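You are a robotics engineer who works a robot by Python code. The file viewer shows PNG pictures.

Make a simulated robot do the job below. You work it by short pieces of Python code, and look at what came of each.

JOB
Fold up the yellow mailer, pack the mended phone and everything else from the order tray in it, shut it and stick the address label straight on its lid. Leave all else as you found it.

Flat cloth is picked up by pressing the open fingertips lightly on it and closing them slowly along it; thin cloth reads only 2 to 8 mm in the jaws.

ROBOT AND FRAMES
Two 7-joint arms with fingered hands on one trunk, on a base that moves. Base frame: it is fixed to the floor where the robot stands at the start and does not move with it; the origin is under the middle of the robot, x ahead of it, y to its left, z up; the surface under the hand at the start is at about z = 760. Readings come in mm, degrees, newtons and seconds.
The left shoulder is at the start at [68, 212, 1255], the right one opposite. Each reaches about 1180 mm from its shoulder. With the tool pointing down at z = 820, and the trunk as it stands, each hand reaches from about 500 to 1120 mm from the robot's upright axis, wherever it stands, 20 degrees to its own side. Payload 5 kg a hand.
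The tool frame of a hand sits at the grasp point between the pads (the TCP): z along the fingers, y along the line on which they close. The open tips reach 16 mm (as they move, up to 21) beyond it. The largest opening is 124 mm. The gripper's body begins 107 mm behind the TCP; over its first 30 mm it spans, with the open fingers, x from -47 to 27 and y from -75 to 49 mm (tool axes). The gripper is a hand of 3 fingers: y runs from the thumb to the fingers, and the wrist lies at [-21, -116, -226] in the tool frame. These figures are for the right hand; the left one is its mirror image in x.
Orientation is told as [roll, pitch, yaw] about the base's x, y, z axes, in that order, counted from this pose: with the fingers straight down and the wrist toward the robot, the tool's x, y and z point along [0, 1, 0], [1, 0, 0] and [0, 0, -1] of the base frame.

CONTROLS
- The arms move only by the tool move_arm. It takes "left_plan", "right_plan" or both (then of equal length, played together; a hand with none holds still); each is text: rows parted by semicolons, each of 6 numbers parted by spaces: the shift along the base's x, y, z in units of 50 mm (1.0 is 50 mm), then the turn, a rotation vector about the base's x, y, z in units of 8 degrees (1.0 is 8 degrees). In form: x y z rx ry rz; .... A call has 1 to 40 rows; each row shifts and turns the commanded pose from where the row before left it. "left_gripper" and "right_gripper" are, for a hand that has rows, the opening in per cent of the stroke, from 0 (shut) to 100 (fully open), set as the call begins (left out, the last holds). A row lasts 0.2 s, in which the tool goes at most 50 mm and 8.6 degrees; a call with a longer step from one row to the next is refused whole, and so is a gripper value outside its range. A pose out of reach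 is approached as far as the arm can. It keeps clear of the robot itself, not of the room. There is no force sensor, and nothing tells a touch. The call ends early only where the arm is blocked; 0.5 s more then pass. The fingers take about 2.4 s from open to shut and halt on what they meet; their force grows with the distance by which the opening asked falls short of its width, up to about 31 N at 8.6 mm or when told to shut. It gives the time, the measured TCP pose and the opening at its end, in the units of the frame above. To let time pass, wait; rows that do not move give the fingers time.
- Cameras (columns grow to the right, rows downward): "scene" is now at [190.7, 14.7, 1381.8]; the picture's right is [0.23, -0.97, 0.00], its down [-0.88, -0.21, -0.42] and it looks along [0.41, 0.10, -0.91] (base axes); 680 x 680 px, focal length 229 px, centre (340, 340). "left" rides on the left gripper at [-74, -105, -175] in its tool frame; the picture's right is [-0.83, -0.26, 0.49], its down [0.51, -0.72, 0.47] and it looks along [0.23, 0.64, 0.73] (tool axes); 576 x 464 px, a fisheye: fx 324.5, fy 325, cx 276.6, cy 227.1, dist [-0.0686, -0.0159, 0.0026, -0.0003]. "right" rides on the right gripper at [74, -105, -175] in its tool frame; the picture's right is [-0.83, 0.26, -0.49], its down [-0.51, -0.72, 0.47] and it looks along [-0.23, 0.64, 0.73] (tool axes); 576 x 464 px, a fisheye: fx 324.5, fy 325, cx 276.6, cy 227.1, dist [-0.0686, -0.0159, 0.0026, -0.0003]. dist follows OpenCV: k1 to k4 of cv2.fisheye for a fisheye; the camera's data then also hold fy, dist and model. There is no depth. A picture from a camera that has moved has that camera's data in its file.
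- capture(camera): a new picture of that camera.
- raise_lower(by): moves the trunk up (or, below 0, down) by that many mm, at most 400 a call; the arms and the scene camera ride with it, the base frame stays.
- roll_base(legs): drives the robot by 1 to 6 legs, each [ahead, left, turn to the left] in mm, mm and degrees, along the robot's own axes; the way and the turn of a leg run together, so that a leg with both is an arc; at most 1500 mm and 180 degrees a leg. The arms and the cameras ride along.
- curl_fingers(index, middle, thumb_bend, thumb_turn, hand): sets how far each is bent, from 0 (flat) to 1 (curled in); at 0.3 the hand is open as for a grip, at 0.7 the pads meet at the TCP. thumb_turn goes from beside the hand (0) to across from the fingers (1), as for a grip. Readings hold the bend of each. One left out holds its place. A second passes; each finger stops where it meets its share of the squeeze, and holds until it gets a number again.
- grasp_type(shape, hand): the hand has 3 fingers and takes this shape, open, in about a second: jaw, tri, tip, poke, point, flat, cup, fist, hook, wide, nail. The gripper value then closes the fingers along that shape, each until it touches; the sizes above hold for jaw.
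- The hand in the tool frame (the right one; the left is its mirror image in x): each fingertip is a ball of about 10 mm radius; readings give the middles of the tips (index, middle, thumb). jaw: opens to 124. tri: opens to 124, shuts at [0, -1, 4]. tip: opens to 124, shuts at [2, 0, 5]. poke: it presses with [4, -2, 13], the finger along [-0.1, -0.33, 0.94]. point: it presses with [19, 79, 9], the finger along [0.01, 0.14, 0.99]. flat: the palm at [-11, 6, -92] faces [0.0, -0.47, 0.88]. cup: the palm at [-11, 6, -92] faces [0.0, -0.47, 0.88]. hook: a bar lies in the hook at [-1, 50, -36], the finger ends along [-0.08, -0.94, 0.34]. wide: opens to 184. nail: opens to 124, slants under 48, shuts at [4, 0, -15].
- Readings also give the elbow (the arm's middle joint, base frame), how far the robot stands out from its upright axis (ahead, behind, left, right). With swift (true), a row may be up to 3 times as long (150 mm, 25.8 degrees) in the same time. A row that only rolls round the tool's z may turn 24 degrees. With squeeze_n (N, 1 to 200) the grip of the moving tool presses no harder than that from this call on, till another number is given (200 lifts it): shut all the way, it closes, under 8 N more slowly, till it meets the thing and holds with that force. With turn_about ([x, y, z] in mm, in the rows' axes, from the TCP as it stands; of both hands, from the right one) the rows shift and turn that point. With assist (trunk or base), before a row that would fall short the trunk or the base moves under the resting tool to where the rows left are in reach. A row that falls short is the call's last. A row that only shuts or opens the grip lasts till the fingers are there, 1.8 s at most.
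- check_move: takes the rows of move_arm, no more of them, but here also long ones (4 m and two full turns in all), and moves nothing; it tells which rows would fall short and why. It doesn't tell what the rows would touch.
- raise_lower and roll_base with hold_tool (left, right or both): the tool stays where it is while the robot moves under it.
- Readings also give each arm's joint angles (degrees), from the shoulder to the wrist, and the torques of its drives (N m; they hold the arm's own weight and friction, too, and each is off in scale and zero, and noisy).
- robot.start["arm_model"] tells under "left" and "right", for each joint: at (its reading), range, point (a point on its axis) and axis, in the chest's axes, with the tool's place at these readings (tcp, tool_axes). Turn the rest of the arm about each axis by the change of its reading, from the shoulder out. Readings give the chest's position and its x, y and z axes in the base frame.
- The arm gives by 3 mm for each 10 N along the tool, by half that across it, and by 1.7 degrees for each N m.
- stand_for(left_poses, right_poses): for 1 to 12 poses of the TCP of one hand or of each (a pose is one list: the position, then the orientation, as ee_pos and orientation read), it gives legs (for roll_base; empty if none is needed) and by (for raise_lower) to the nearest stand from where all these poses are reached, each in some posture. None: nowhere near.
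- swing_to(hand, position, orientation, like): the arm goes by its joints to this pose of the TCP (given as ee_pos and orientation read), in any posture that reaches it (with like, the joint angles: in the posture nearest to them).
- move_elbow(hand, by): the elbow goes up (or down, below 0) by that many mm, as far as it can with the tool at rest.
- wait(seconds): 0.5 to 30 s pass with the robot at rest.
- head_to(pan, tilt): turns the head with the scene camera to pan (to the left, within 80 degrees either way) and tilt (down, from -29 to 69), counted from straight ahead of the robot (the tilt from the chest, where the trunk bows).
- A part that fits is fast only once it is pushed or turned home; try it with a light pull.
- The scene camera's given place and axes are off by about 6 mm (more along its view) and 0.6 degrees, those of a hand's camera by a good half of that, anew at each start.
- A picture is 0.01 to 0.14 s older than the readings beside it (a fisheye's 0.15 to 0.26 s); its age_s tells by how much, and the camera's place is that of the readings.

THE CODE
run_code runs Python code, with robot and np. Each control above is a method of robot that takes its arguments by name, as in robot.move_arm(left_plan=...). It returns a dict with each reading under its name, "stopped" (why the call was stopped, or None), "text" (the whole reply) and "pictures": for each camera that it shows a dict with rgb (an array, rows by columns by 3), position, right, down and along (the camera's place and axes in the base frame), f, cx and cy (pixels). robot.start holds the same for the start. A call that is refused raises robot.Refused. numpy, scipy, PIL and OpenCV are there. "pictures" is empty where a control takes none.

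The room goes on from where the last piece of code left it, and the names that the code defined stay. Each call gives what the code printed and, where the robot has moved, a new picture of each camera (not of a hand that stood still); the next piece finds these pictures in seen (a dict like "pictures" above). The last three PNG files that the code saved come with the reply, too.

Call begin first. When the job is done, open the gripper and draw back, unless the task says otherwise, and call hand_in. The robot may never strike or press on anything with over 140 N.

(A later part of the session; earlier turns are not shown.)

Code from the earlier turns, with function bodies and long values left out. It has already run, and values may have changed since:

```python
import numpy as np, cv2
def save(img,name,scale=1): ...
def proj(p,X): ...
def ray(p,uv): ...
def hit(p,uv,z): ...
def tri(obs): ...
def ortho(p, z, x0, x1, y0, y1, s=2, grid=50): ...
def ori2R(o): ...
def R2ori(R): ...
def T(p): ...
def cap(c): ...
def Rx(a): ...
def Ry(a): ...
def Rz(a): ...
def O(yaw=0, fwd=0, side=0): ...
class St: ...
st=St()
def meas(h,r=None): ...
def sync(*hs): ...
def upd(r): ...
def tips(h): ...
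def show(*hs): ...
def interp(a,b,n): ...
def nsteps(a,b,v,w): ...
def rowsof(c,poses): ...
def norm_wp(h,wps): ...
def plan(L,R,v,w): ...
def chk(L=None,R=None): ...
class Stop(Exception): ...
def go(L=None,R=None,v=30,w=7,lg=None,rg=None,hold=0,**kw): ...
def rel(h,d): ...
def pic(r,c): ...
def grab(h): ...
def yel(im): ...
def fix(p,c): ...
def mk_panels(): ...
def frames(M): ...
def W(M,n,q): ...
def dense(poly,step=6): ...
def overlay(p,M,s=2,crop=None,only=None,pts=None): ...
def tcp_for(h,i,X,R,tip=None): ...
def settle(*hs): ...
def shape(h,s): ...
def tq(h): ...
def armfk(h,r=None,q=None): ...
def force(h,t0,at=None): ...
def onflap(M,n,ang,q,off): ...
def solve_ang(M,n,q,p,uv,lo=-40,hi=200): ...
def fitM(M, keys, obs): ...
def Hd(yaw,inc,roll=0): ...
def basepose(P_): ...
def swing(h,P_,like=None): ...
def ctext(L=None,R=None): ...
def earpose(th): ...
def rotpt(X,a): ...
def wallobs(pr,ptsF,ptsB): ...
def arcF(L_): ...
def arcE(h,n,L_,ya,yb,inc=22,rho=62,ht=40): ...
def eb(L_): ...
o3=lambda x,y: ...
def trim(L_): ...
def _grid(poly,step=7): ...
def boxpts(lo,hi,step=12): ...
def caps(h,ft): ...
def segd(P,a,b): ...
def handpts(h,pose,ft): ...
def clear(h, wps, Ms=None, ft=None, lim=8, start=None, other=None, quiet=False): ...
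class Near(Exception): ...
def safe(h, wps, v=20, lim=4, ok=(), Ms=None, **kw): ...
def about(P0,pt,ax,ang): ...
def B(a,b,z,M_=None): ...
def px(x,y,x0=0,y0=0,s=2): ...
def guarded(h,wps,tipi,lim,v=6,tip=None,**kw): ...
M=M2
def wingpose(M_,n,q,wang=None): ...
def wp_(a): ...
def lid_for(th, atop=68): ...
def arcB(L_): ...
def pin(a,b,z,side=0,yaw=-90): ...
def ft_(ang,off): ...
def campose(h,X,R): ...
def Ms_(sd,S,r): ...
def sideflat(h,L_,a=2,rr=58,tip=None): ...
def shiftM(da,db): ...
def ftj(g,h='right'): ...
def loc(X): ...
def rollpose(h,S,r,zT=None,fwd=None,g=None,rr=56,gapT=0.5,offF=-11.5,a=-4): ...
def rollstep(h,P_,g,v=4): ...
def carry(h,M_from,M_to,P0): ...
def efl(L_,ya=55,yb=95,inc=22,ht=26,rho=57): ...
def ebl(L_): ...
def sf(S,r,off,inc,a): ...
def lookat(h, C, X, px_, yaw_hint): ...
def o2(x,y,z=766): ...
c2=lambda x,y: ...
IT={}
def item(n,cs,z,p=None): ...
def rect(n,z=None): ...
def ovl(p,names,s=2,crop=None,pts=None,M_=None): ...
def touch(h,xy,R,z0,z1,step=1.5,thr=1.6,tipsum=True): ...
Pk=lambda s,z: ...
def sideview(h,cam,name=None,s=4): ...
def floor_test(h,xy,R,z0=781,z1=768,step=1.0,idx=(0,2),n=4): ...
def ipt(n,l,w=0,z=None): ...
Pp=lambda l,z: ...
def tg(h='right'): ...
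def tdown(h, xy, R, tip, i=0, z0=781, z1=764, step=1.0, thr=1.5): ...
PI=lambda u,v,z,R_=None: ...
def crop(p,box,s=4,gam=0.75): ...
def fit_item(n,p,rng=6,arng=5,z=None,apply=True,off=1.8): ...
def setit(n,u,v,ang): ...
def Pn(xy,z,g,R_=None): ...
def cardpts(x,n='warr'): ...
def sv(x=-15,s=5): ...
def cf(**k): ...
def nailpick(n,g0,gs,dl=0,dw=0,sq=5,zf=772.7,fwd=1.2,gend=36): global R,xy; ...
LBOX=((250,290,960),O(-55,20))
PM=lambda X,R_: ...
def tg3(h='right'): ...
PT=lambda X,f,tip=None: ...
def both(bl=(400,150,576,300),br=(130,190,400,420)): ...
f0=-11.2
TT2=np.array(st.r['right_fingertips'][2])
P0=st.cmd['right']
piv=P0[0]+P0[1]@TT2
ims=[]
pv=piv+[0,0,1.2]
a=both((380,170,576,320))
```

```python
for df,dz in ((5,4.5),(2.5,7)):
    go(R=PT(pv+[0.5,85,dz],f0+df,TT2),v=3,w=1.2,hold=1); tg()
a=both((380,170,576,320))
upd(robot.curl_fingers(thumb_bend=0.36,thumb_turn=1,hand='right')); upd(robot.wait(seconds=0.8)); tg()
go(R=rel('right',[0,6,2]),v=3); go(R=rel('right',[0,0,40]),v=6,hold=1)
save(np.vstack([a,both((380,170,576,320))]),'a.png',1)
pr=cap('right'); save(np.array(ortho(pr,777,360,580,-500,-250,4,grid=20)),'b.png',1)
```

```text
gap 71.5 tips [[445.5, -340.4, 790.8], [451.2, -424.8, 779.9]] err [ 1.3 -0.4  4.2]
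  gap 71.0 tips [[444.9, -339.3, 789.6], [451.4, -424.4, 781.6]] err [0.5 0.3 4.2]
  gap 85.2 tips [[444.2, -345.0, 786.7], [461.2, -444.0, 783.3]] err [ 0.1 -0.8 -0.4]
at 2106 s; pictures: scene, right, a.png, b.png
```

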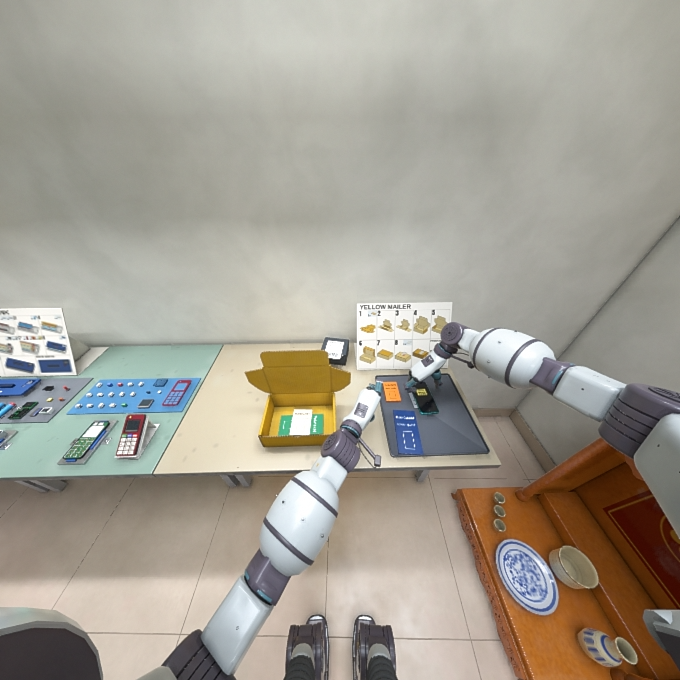

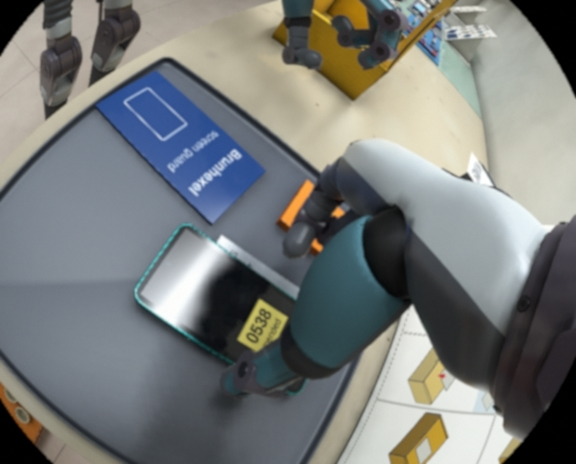

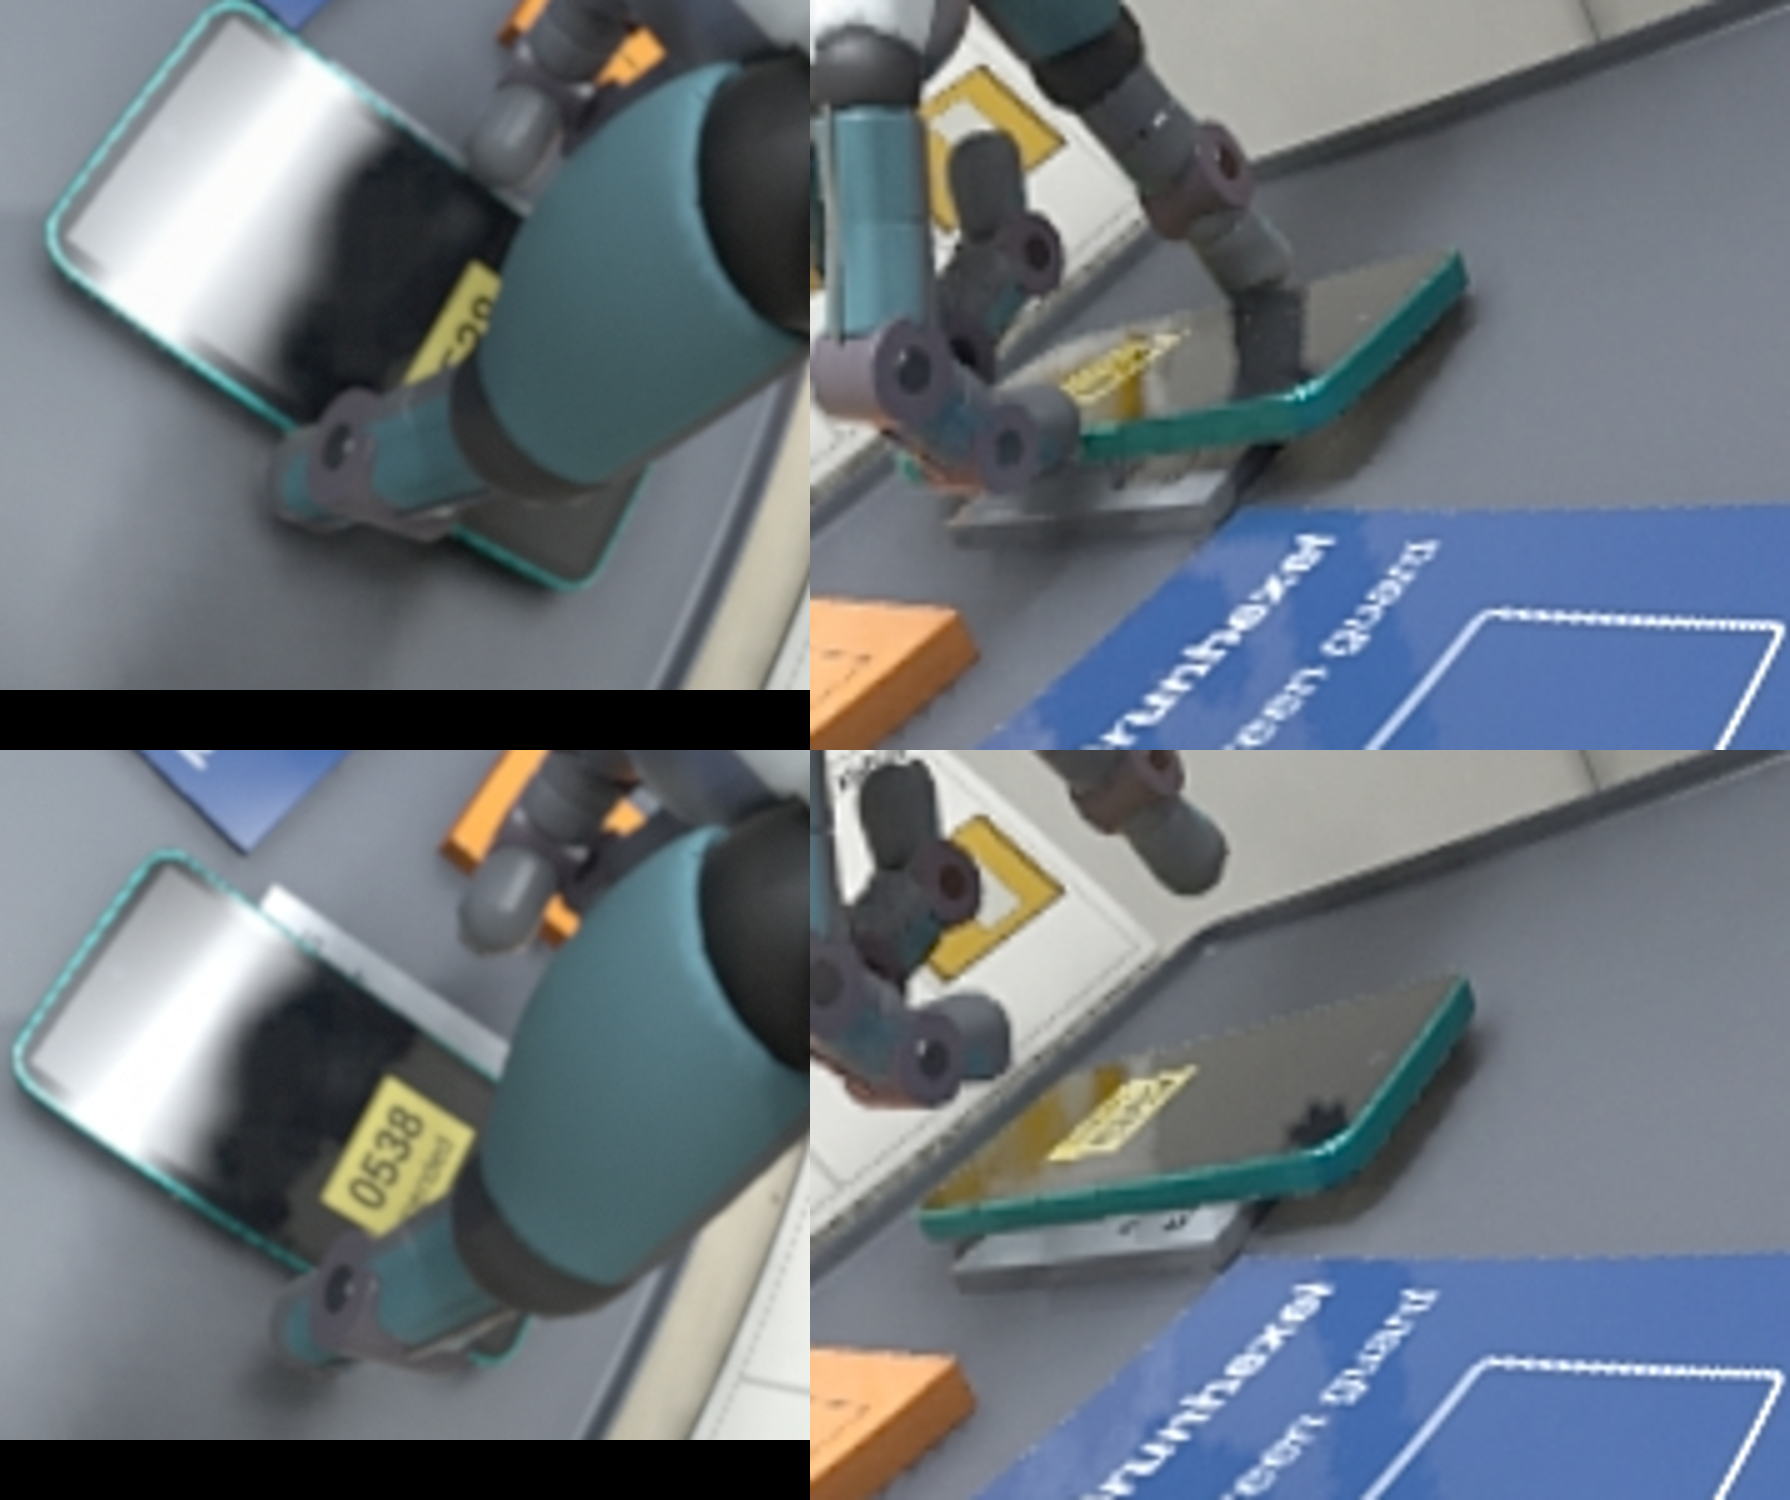

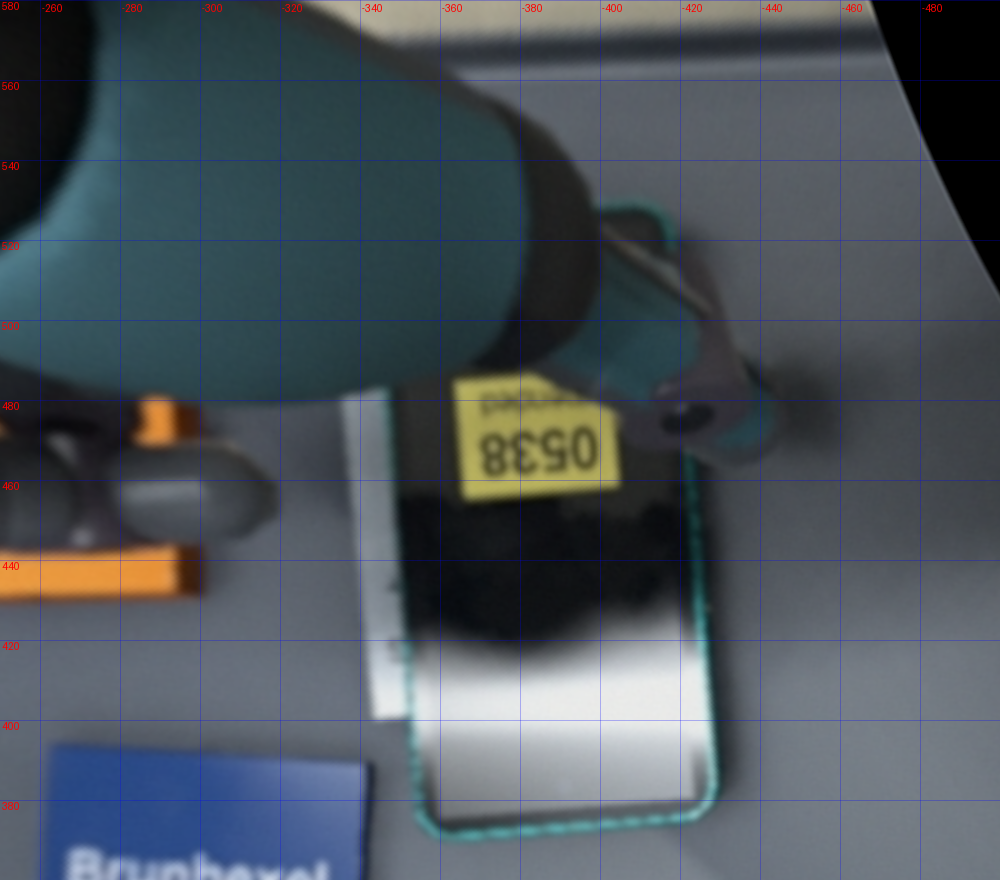

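```python
IT['phone']['z']=778; setit('phone',451,-386,4.5); IT['phone']['W']=75.; IT['phone']['L']=154.
go(R=((449,-381,850),O(94.5,1.5)),v=15,w=4)
shape('right','jaw'); go(R=rel('right',[0,0,0]),rg=76,hold=8,squeeze_n=200); print(st.r['right_fingertips'])
Rj=O(94.5,1.5); xy=np.array([448.5,-381.])
go(R=(np.r_[xy,800],Rj),v=8,hold=1); tg3()
pr=cap('right'); fit_item('phone',pr,rng=2,arng=1.7,apply=False); t=tips('right').copy(); t[:,2]=774.5
save(ovl(pr,IT,s=3,crop=(80,130,440,460),pts=list(t)),'a.png',1)
```

```text
[[8.6, 57.4, 5.3], [-15.2, 56.4, 5.4], [-0.5, -57.9, 3.4]]
  gap 92.7 tips [[434.3, -325.1, 794.8], [458.1, -324.2, 794.9], [452.6, -439.3, 793.4]] err [-1.  -0.8 -1.5]
phone -> [ 448.3 -387.8    3.4] shift [-2.7 -1.8 -1.1] score 6.82
at 2113 s; pictures: scene, right, a.png
```

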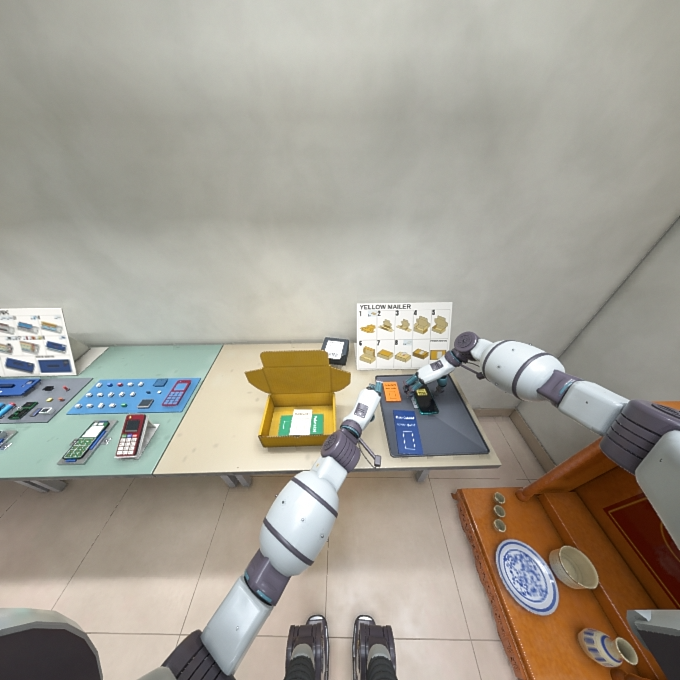

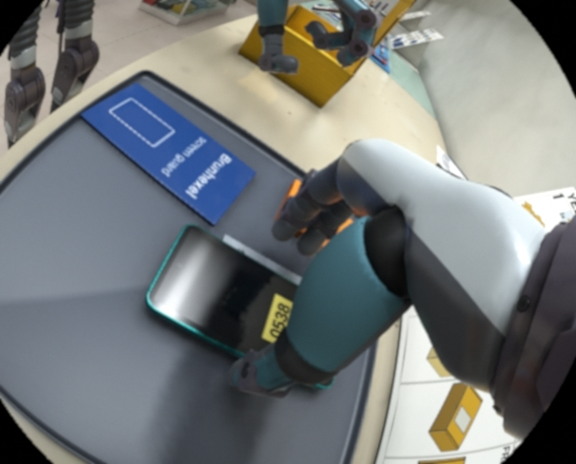

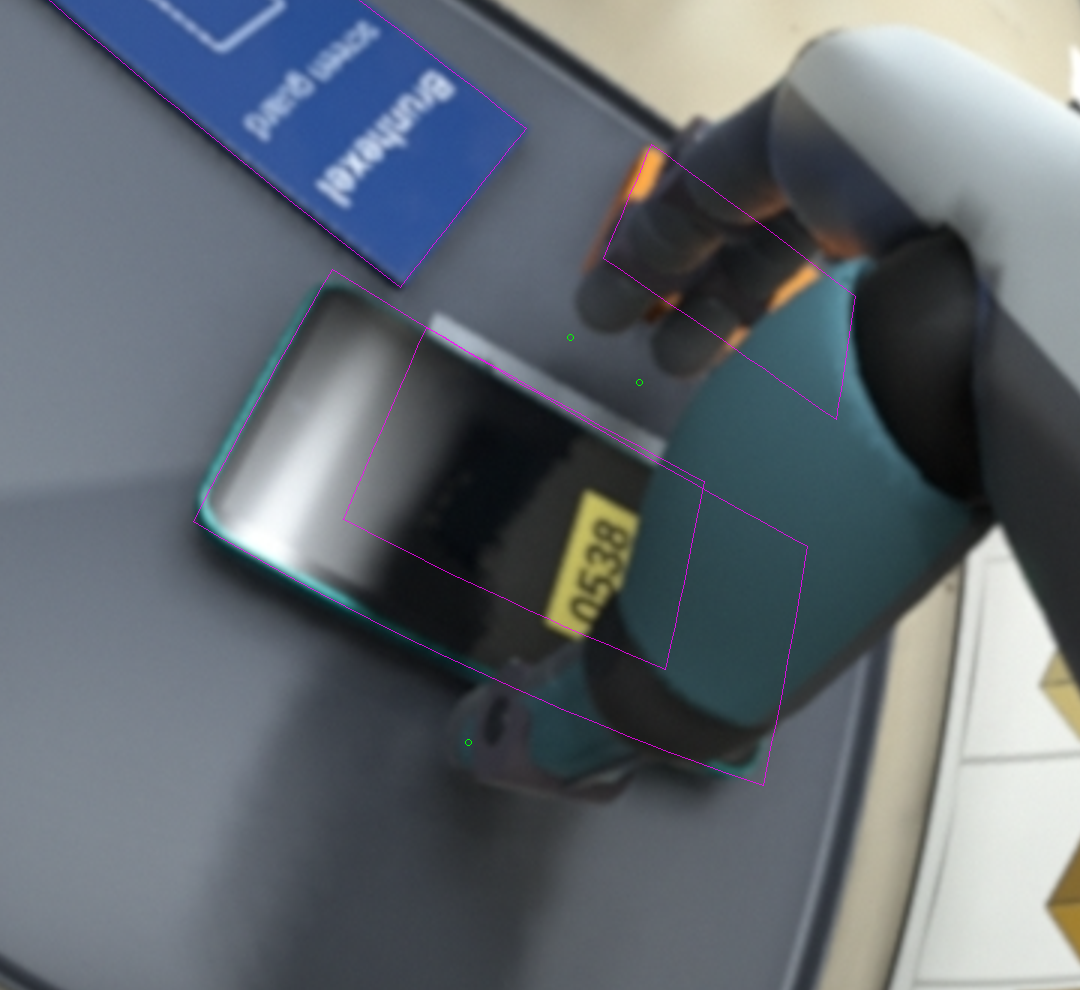

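```python
for z in (786,781,779):
    go(R=(np.r_[xy,z],Rj),v=4); print(z,end=''); tg3()
for g in (69,63,58):
    go(R=rel('right',[0,0,0]),rg=g,hold=3,squeeze_n=16); print('g',g,end=''); tg3()
a=both((380,170,576,320))
go(R=rel('right',[0,0,0]),rg=45,hold=4); tg3()
go(R=rel('right',[0,0,8]),v=2,hold=2); tg3()
save(np.vstack([a,both((380,170,576,320))]),'a.png',1)
```

```text
786  gap 92.7 tips [[435.2, -323.6, 782.7], [459.0, -322.7, 782.8], [453.5, -437.8, 781.3]] err [-0.2  0.7  0.4]
781  gap 92.7 tips [[434.6, -323.7, 778.3], [458.4, -322.8, 778.4], [452.9, -437.9, 776.9]] err [-0.8  0.6  1. ]
779  gap 92.7 tips [[434.8, -323.9, 776.0], [458.6, -322.9, 776.1], [453.0, -439.6, 775.5]] err [-0.5  0.5  0.9]
g 69  gap 85.7 tips [[435.3, -330.2, 775.2], [459.3, -327.9, 775.5], [453.4, -439.2, 774.5]] err [-0.1  0.1  0. ]
g 63  gap 80.3 tips [[435.3, -331.9, 774.9], [459.2, -329.7, 775.4], [451.8, -433.2, 773.8]] err [-1.3  1.   0.6]
g 58  gap 71.6 tips [[434.1, -334.8, 776.1], [459.8, -332.7, 776.4], [451.0, -427.3, 775.3]] err [-1.4  0.7  0.8]
  gap 67.8 tips [[436.5, -339.3, 777.2], [459.6, -335.7, 777.5], [451.0, -425.5, 777.1]] err [-0.8 -0.4  2.4]
  gap 67.7 tips [[436.5, -339.2, 784.1], [459.6, -335.6, 784.3], [450.8, -425.4, 783.6]] err [-0.9 -0.3  1.1]
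at 2123 s; pictures: scene, right, a.png
```

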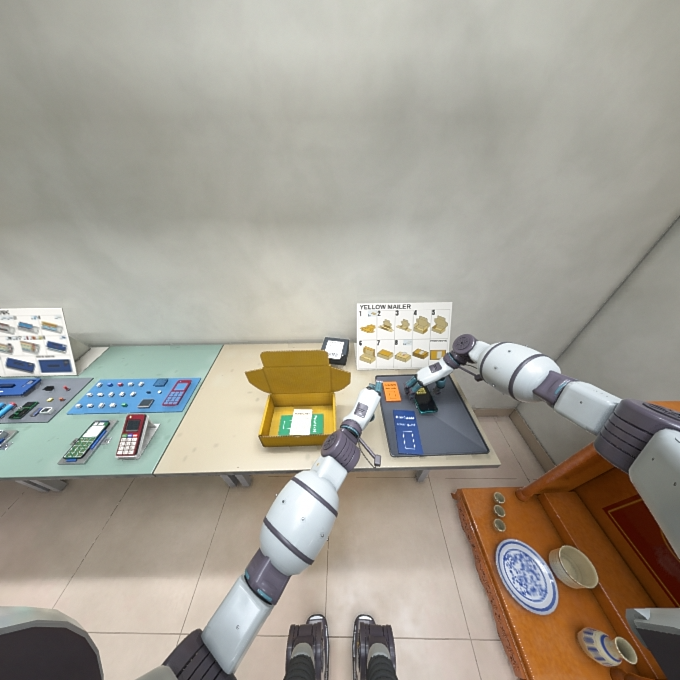

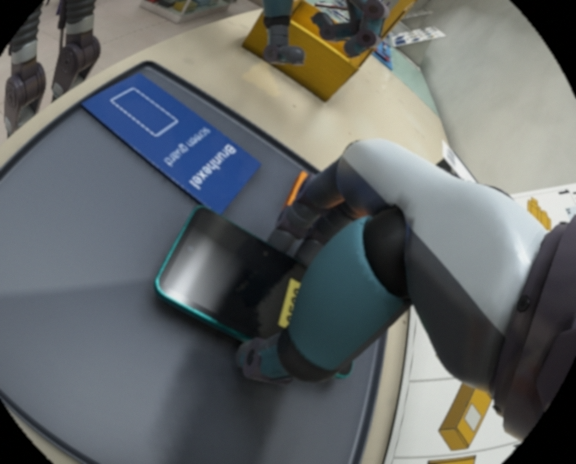

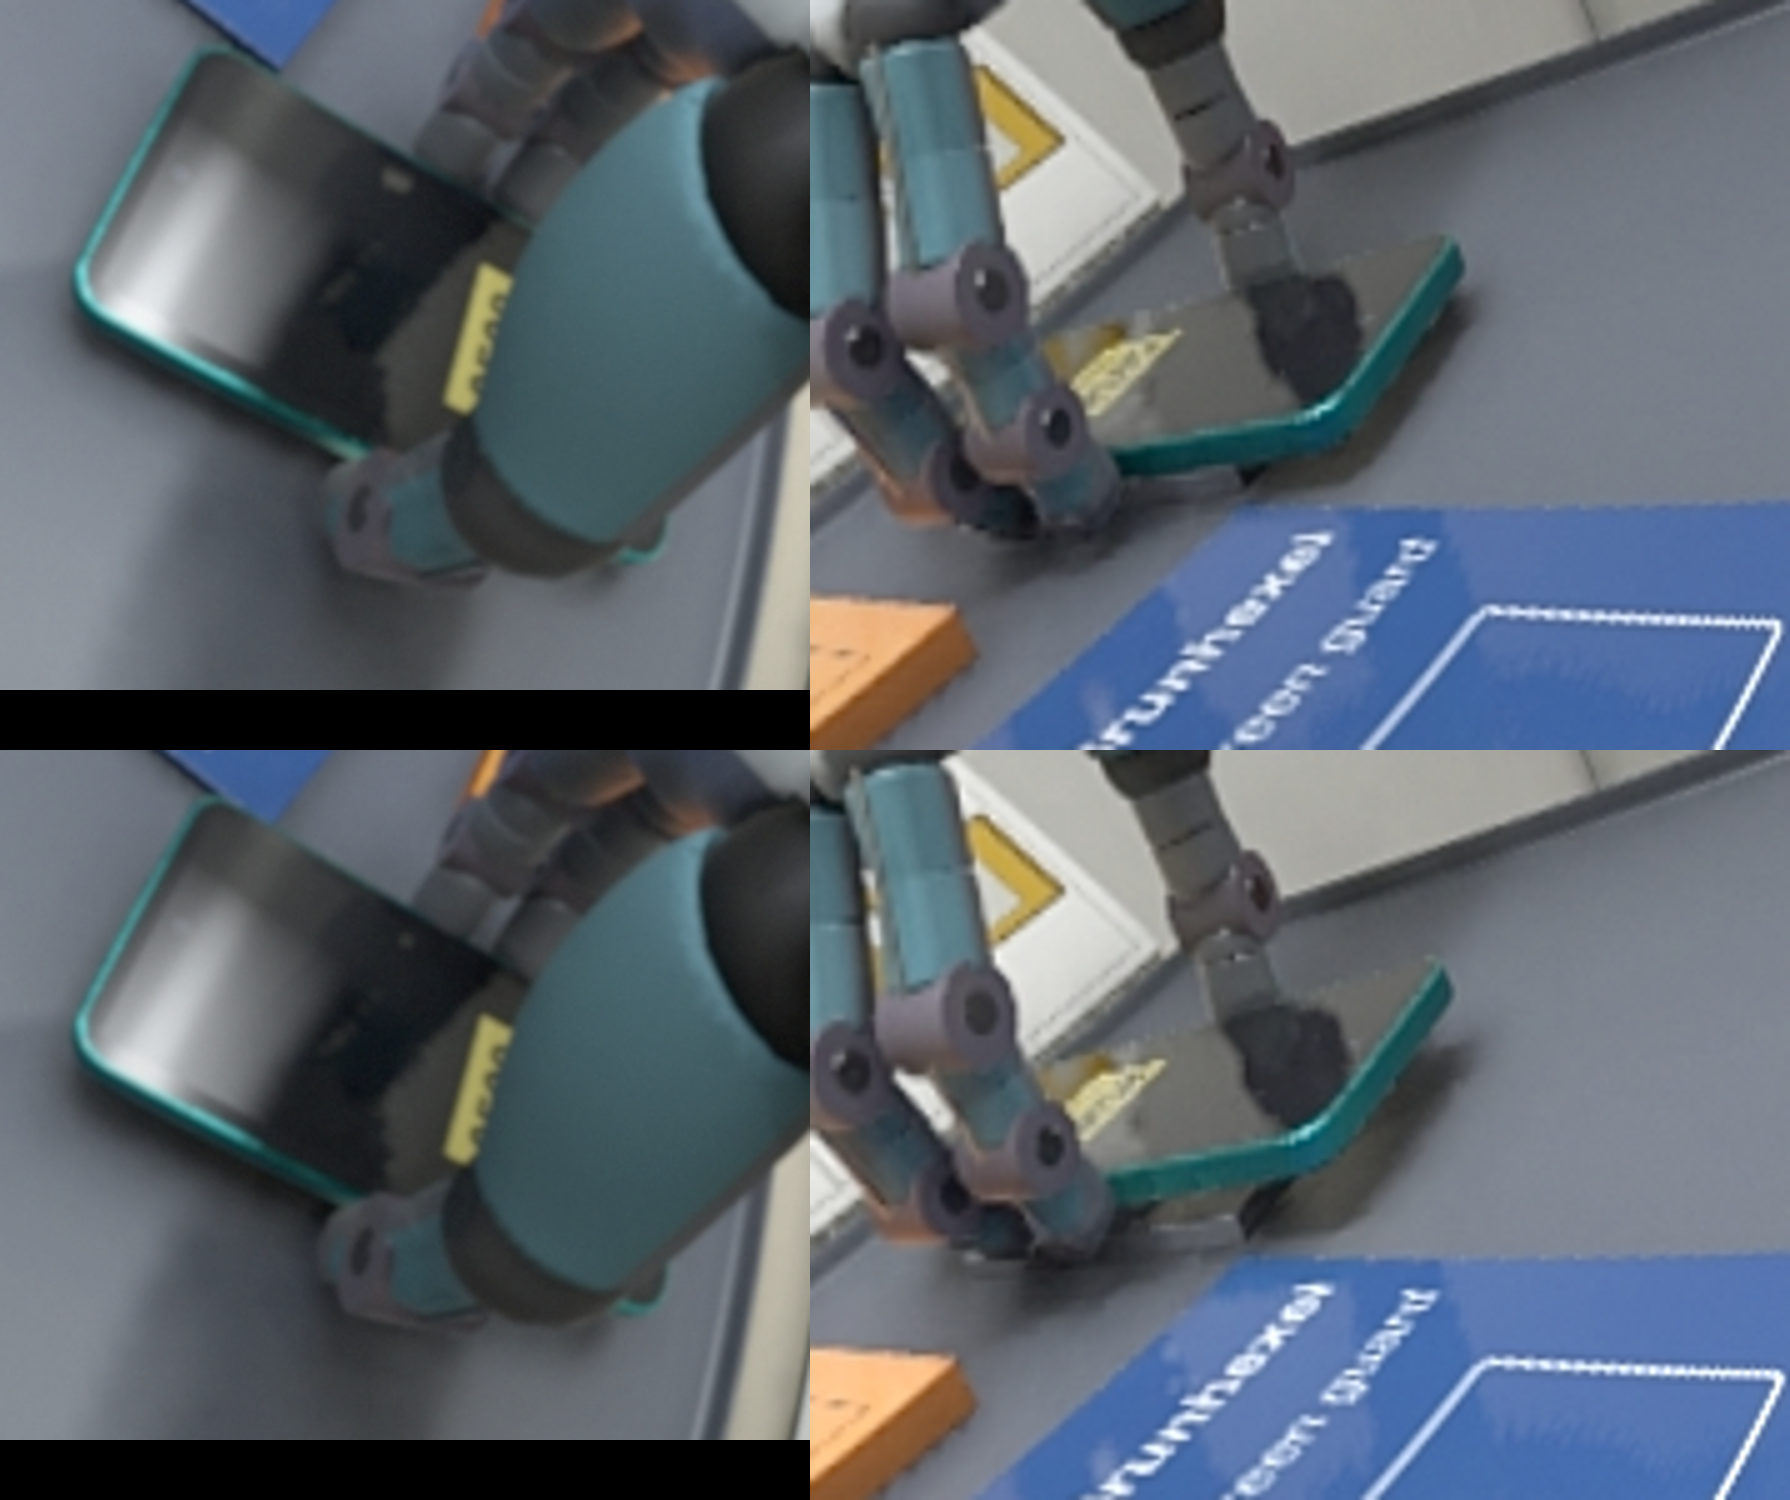

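```python
p0=cap('right')
safe('left',[((320,-160,950),O(-30,42)),((250,60,995),O(-50,25)),LBOX],v=30,lim=10); tg3()
go(R=[rel('right',[0,0,10]),rel('right',[0,0,0]),rel('right',[0,0,10]),rel('right',[12,0,2]),rel('right',[0,-12,8]),rel('right',[0,0,2])],v=20,hold=3); tg3()
p1=cap('right'); save(np.hstack([crop(p0,(130,190,400,420),3),crop(p1,(130,190,400,420),3)]),'a.png',1)
Rbx=O(0,1.4)
wp=[((400,-350,815),O(75,1.4)),((325,-260,830),O(10,1.4)),((315,-200,872),Rbx),((312,-160,878),Rbx),(B(-22,0,878),Rbx),(B(-4,2,875),Rbx),(B(-4,2,795),Rbx)]
clear('right',wp,lim=15); ctext(R=wp)
```

```text
gap 67.7 tips [[436.2, -338.7, 783.6], [459.4, -335.2, 783.8], [450.5, -425.0, 783.1]] err [-1.1  0.1  0.6]
  gap 67.3 tips [[434.6, -338.0, 785.3], [459.0, -334.4, 785.6], [450.4, -425.2, 785.1]] err [-1.2 -0.1  0.6]
right near: {'tray/tip0': (6, 0), 'tray/tip1': (5, 0), 'tray/tip2': (8, 0), 'wR/f1': (15, 4), 'lid/f1': (6, 5), 'B/f1': (7, 6), 'F/th': (11, 6)}
every row is in reach
at 2129 s; pictures: scene, left, a.png
```

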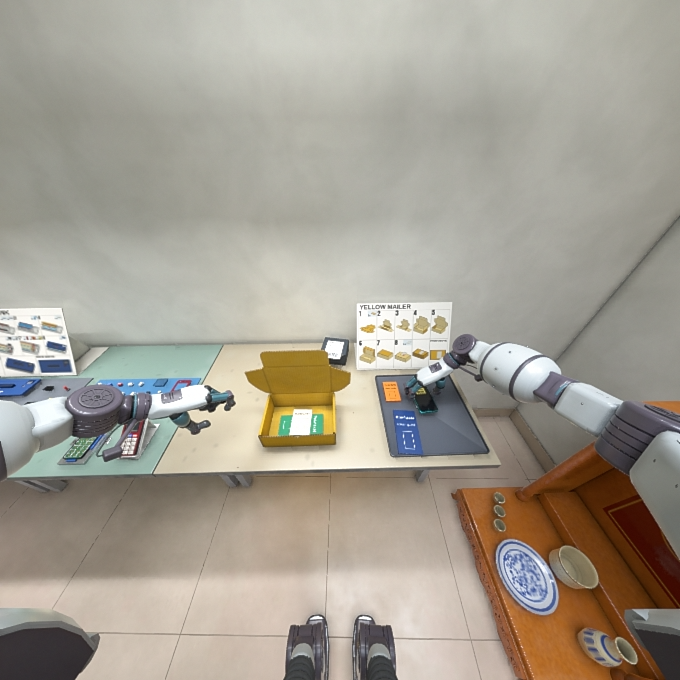

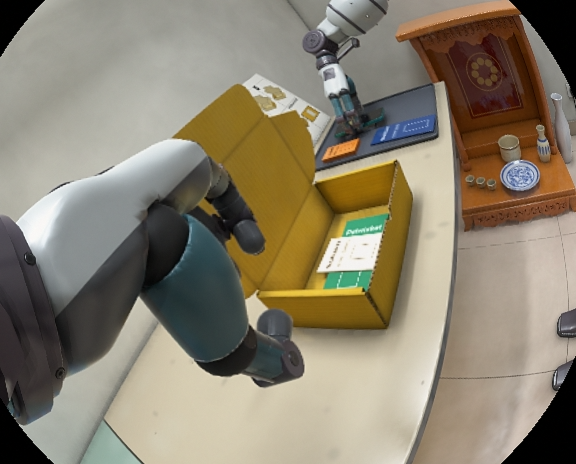

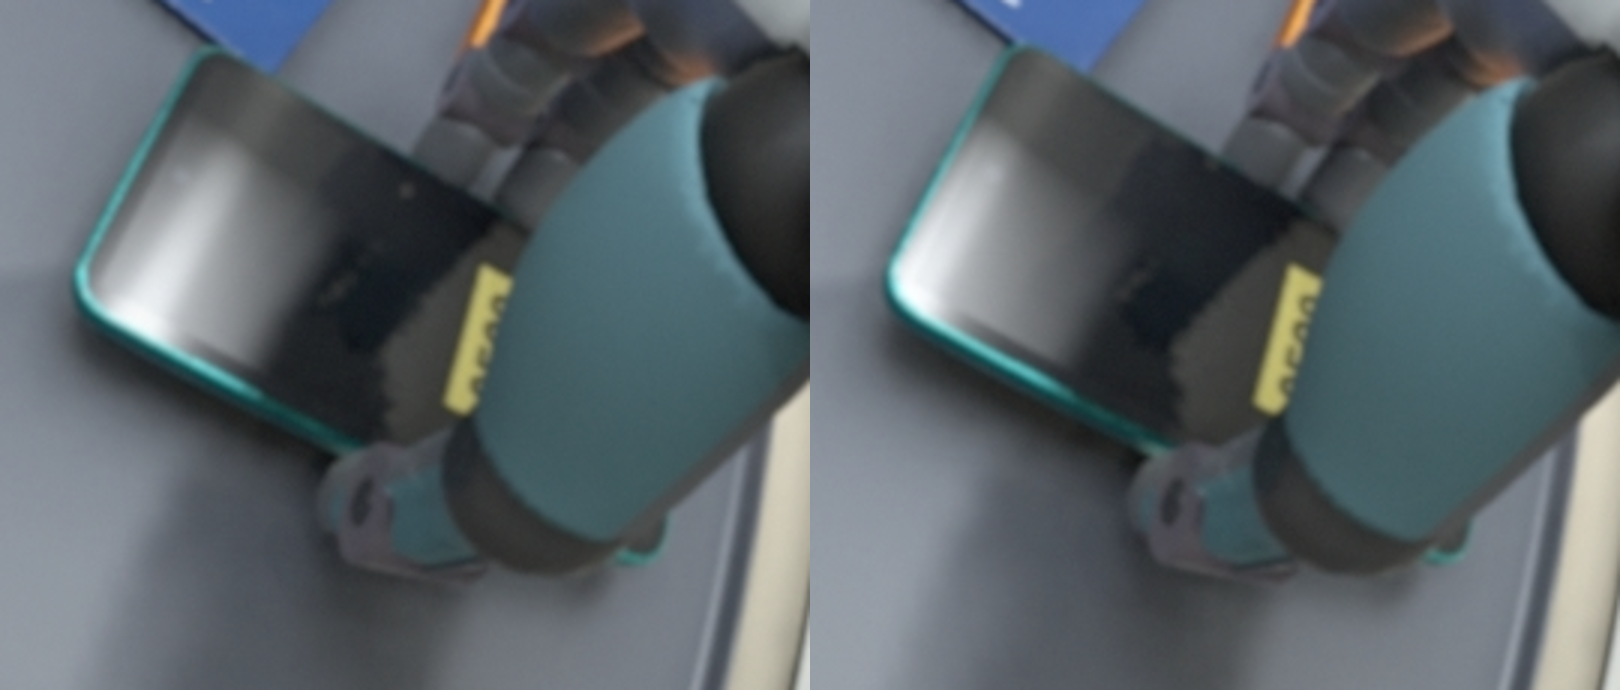

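```python
go(R=rel('right',[0,0,18]),v=8)
go(R=wp[:2],v=14,w=4); tg3()
if abs(st.r['right_finger_gap']-67.5)<1.5:
    go(R=wp[2:6],v=14,w=4,hold=1); tg3()
pr=cap('right'); P_=meas('right')[0]; setit('phone',P_[0],P_[1]-2,-90); fit_item('phone',pr,rng=4,arng=5,z=P_[2]-4.5)
IT['phone']['z']=P_[2]-4.5
save(ovl(pr,['phone'],s=2,M_=M),'a.png',1)
```

```text
gap 67.0 tips [[366.1, -241.3, 825.6], [372.1, -265.2, 825.9], [279.8, -267.3, 825.5]] err [-0.5  1.8 -0.1]
  gap 66.7 tips [[376.0, 101.0, 871.7], [375.7, 77.0, 872.3], [287.8, 91.8, 870.6]] err [0.2 0.4 0.9]
phone -> [331.5  90.2 -90.5] shift [-0.6  0.7 -0.5] score 6.77
at 2142 s; pictures: scene, right, a.png
```

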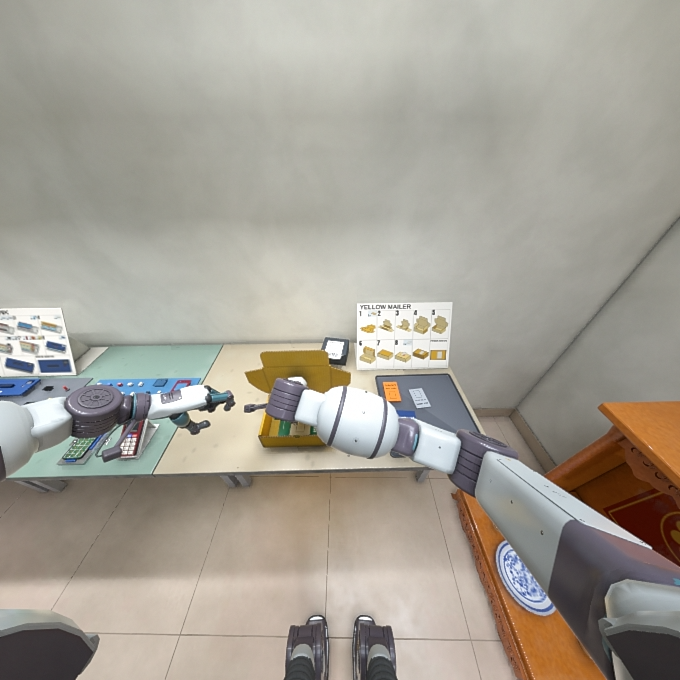

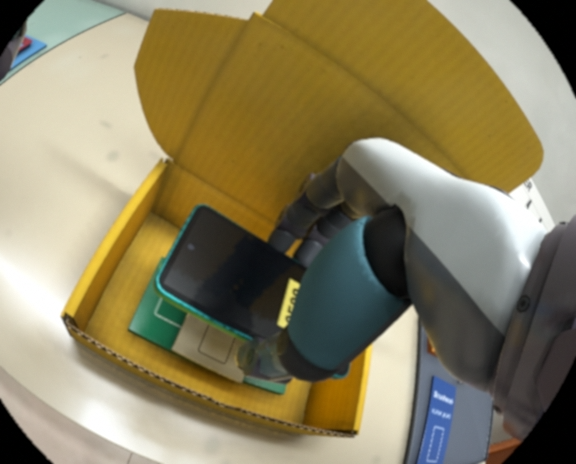

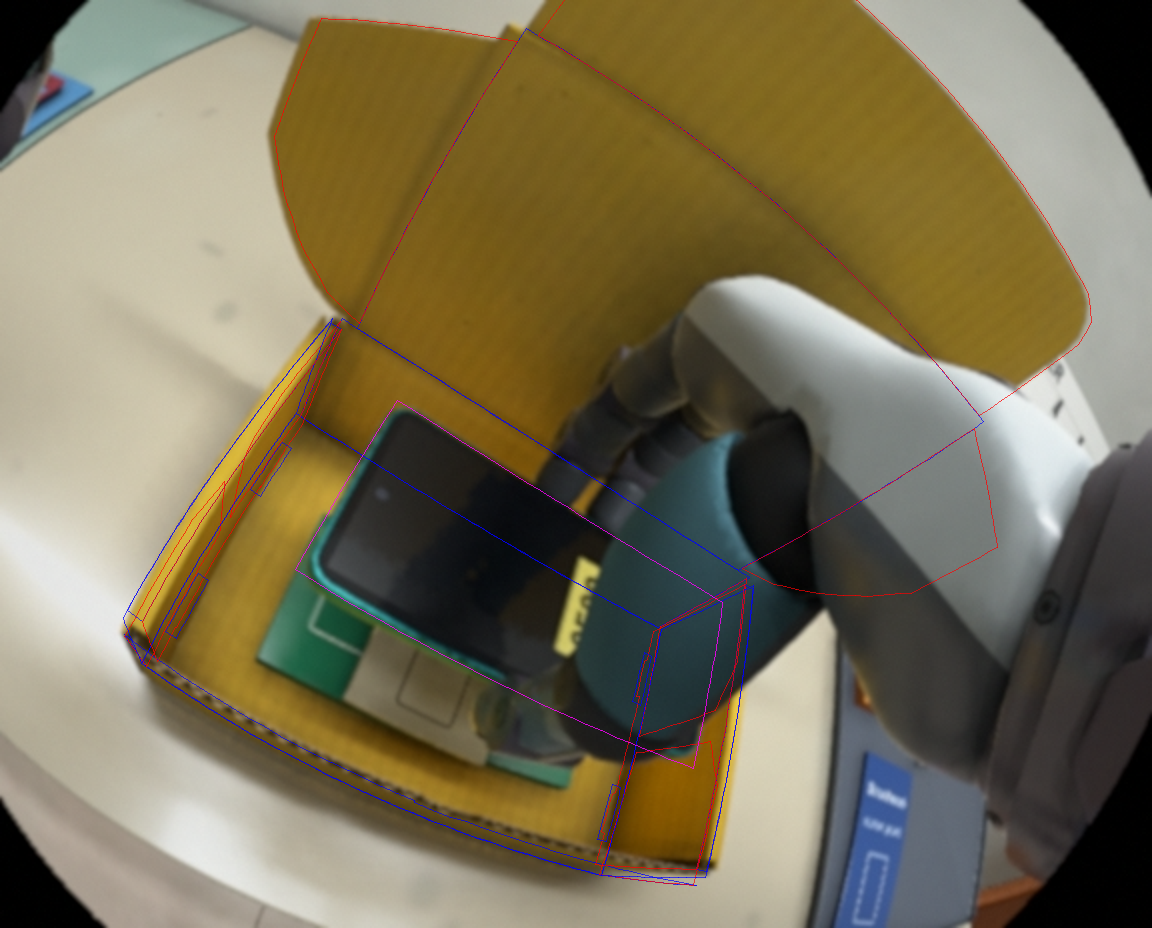

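```python
xyb=B(-4,1,0)[:2]
go(R=(np.r_[xyb,805],Rbx),v=8,hold=1); tg3()
for z in (798,795,793,791.5):
    go(R=(np.r_[xyb,z],Rbx),v=3); print(z,end=''); tg3()
    if meas('right')[0][2]-z>2.2: break
save(crop(cap('right'),(100,130,420,440),3),'a.png',1)
```

```text
gap 66.7 tips [[374.5, 99.1, 800.6], [373.9, 75.1, 801.2], [286.2, 90.5, 799.6]] err [-1.5 -0.2 -0.1]
798  gap 66.7 tips [[375.3, 99.2, 793.5], [374.7, 75.2, 794.1], [286.6, 89.8, 793.8]] err [-0.6  0.  -0.2]
795  gap 66.8 tips [[376.5, 99.7, 790.6], [376.0, 75.7, 791.3], [287.8, 90.1, 790.9]] err [ 0.6  0.5 -0.1]
793  gap 66.8 tips [[374.3, 98.7, 788.9], [373.8, 74.7, 789.6], [285.6, 89.1, 789.2]] err [-1.6 -0.6  0.2]
791.5  gap 66.8 tips [[373.4, 100.0, 789.1], [372.9, 76.0, 789.7], [284.7, 90.5, 789.4]] err [-2.5  0.8  1.9]
at 2147 s; pictures: scene, right, a.png
```

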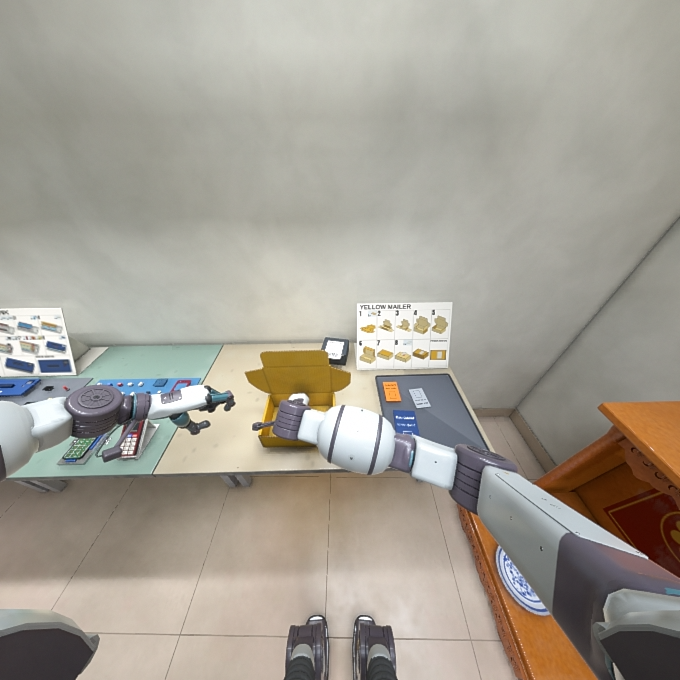

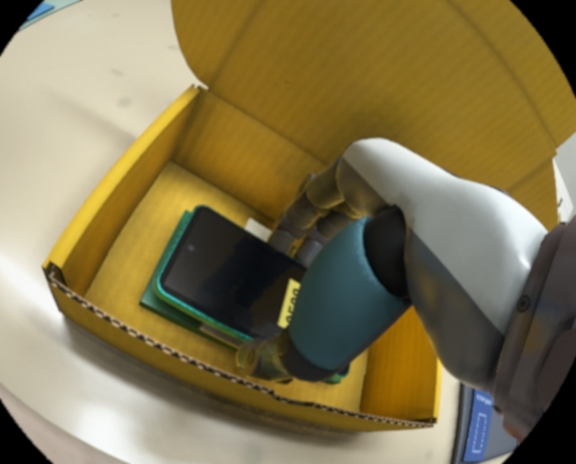

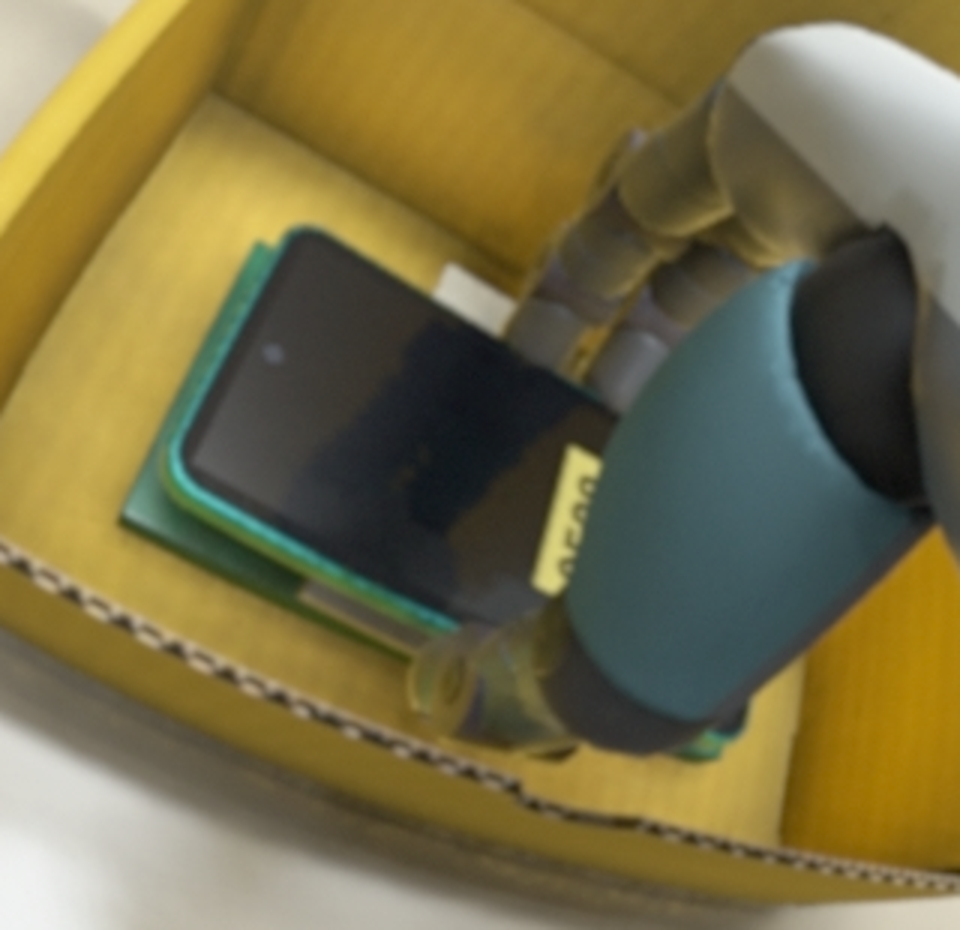

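```python
go(R=(np.r_[xyb+[1,0],793.5],Rbx),v=3,rg=45,hold=4,squeeze_n=4); tg3()
go(R=rel('right',[0,0,0]),rg=57,hold=3); tg3()
go(R=rel('right',[0,0,0]),rg=64,hold=3); tg3()
go(R=(np.r_[xyb,815],Rbx),v=5); go(R=[(B(-4,2,875),Rbx),(B(-22,0,885),Rbx)],v=14,hold=1,rg=50,squeeze_n=200)
pr=cap('right'); setit('phone',331.5,89,-90); IT['phone']['z']=786; fit_item('phone',pr,rng=4,arng=5); save(ovl(pr,['phone'],s=2,M_=M),'a.png',1)
```

```text
gap 69.6 tips [[373.5, 98.6, 788.7], [374.7, 74.2, 788.4], [284.4, 90.2, 787.9]] err [-2.8  0.  -0.6]
  gap 70.5 tips [[375.0, 99.2, 789.0], [375.8, 74.2, 788.5], [282.8, 89.9, 789.5]] err [-3.   0.1 -0.2]
  gap 79.6 tips [[380.0, 99.0, 789.0], [380.4, 74.0, 789.7], [279.4, 89.9, 788.5]] err [-2.9  0.  -0.2]
phone -> [328.1  92.8 -89.3] shift [-3.4  3.8  0.7] score 9.15
at 2153 s; pictures: scene, right, a.png
```

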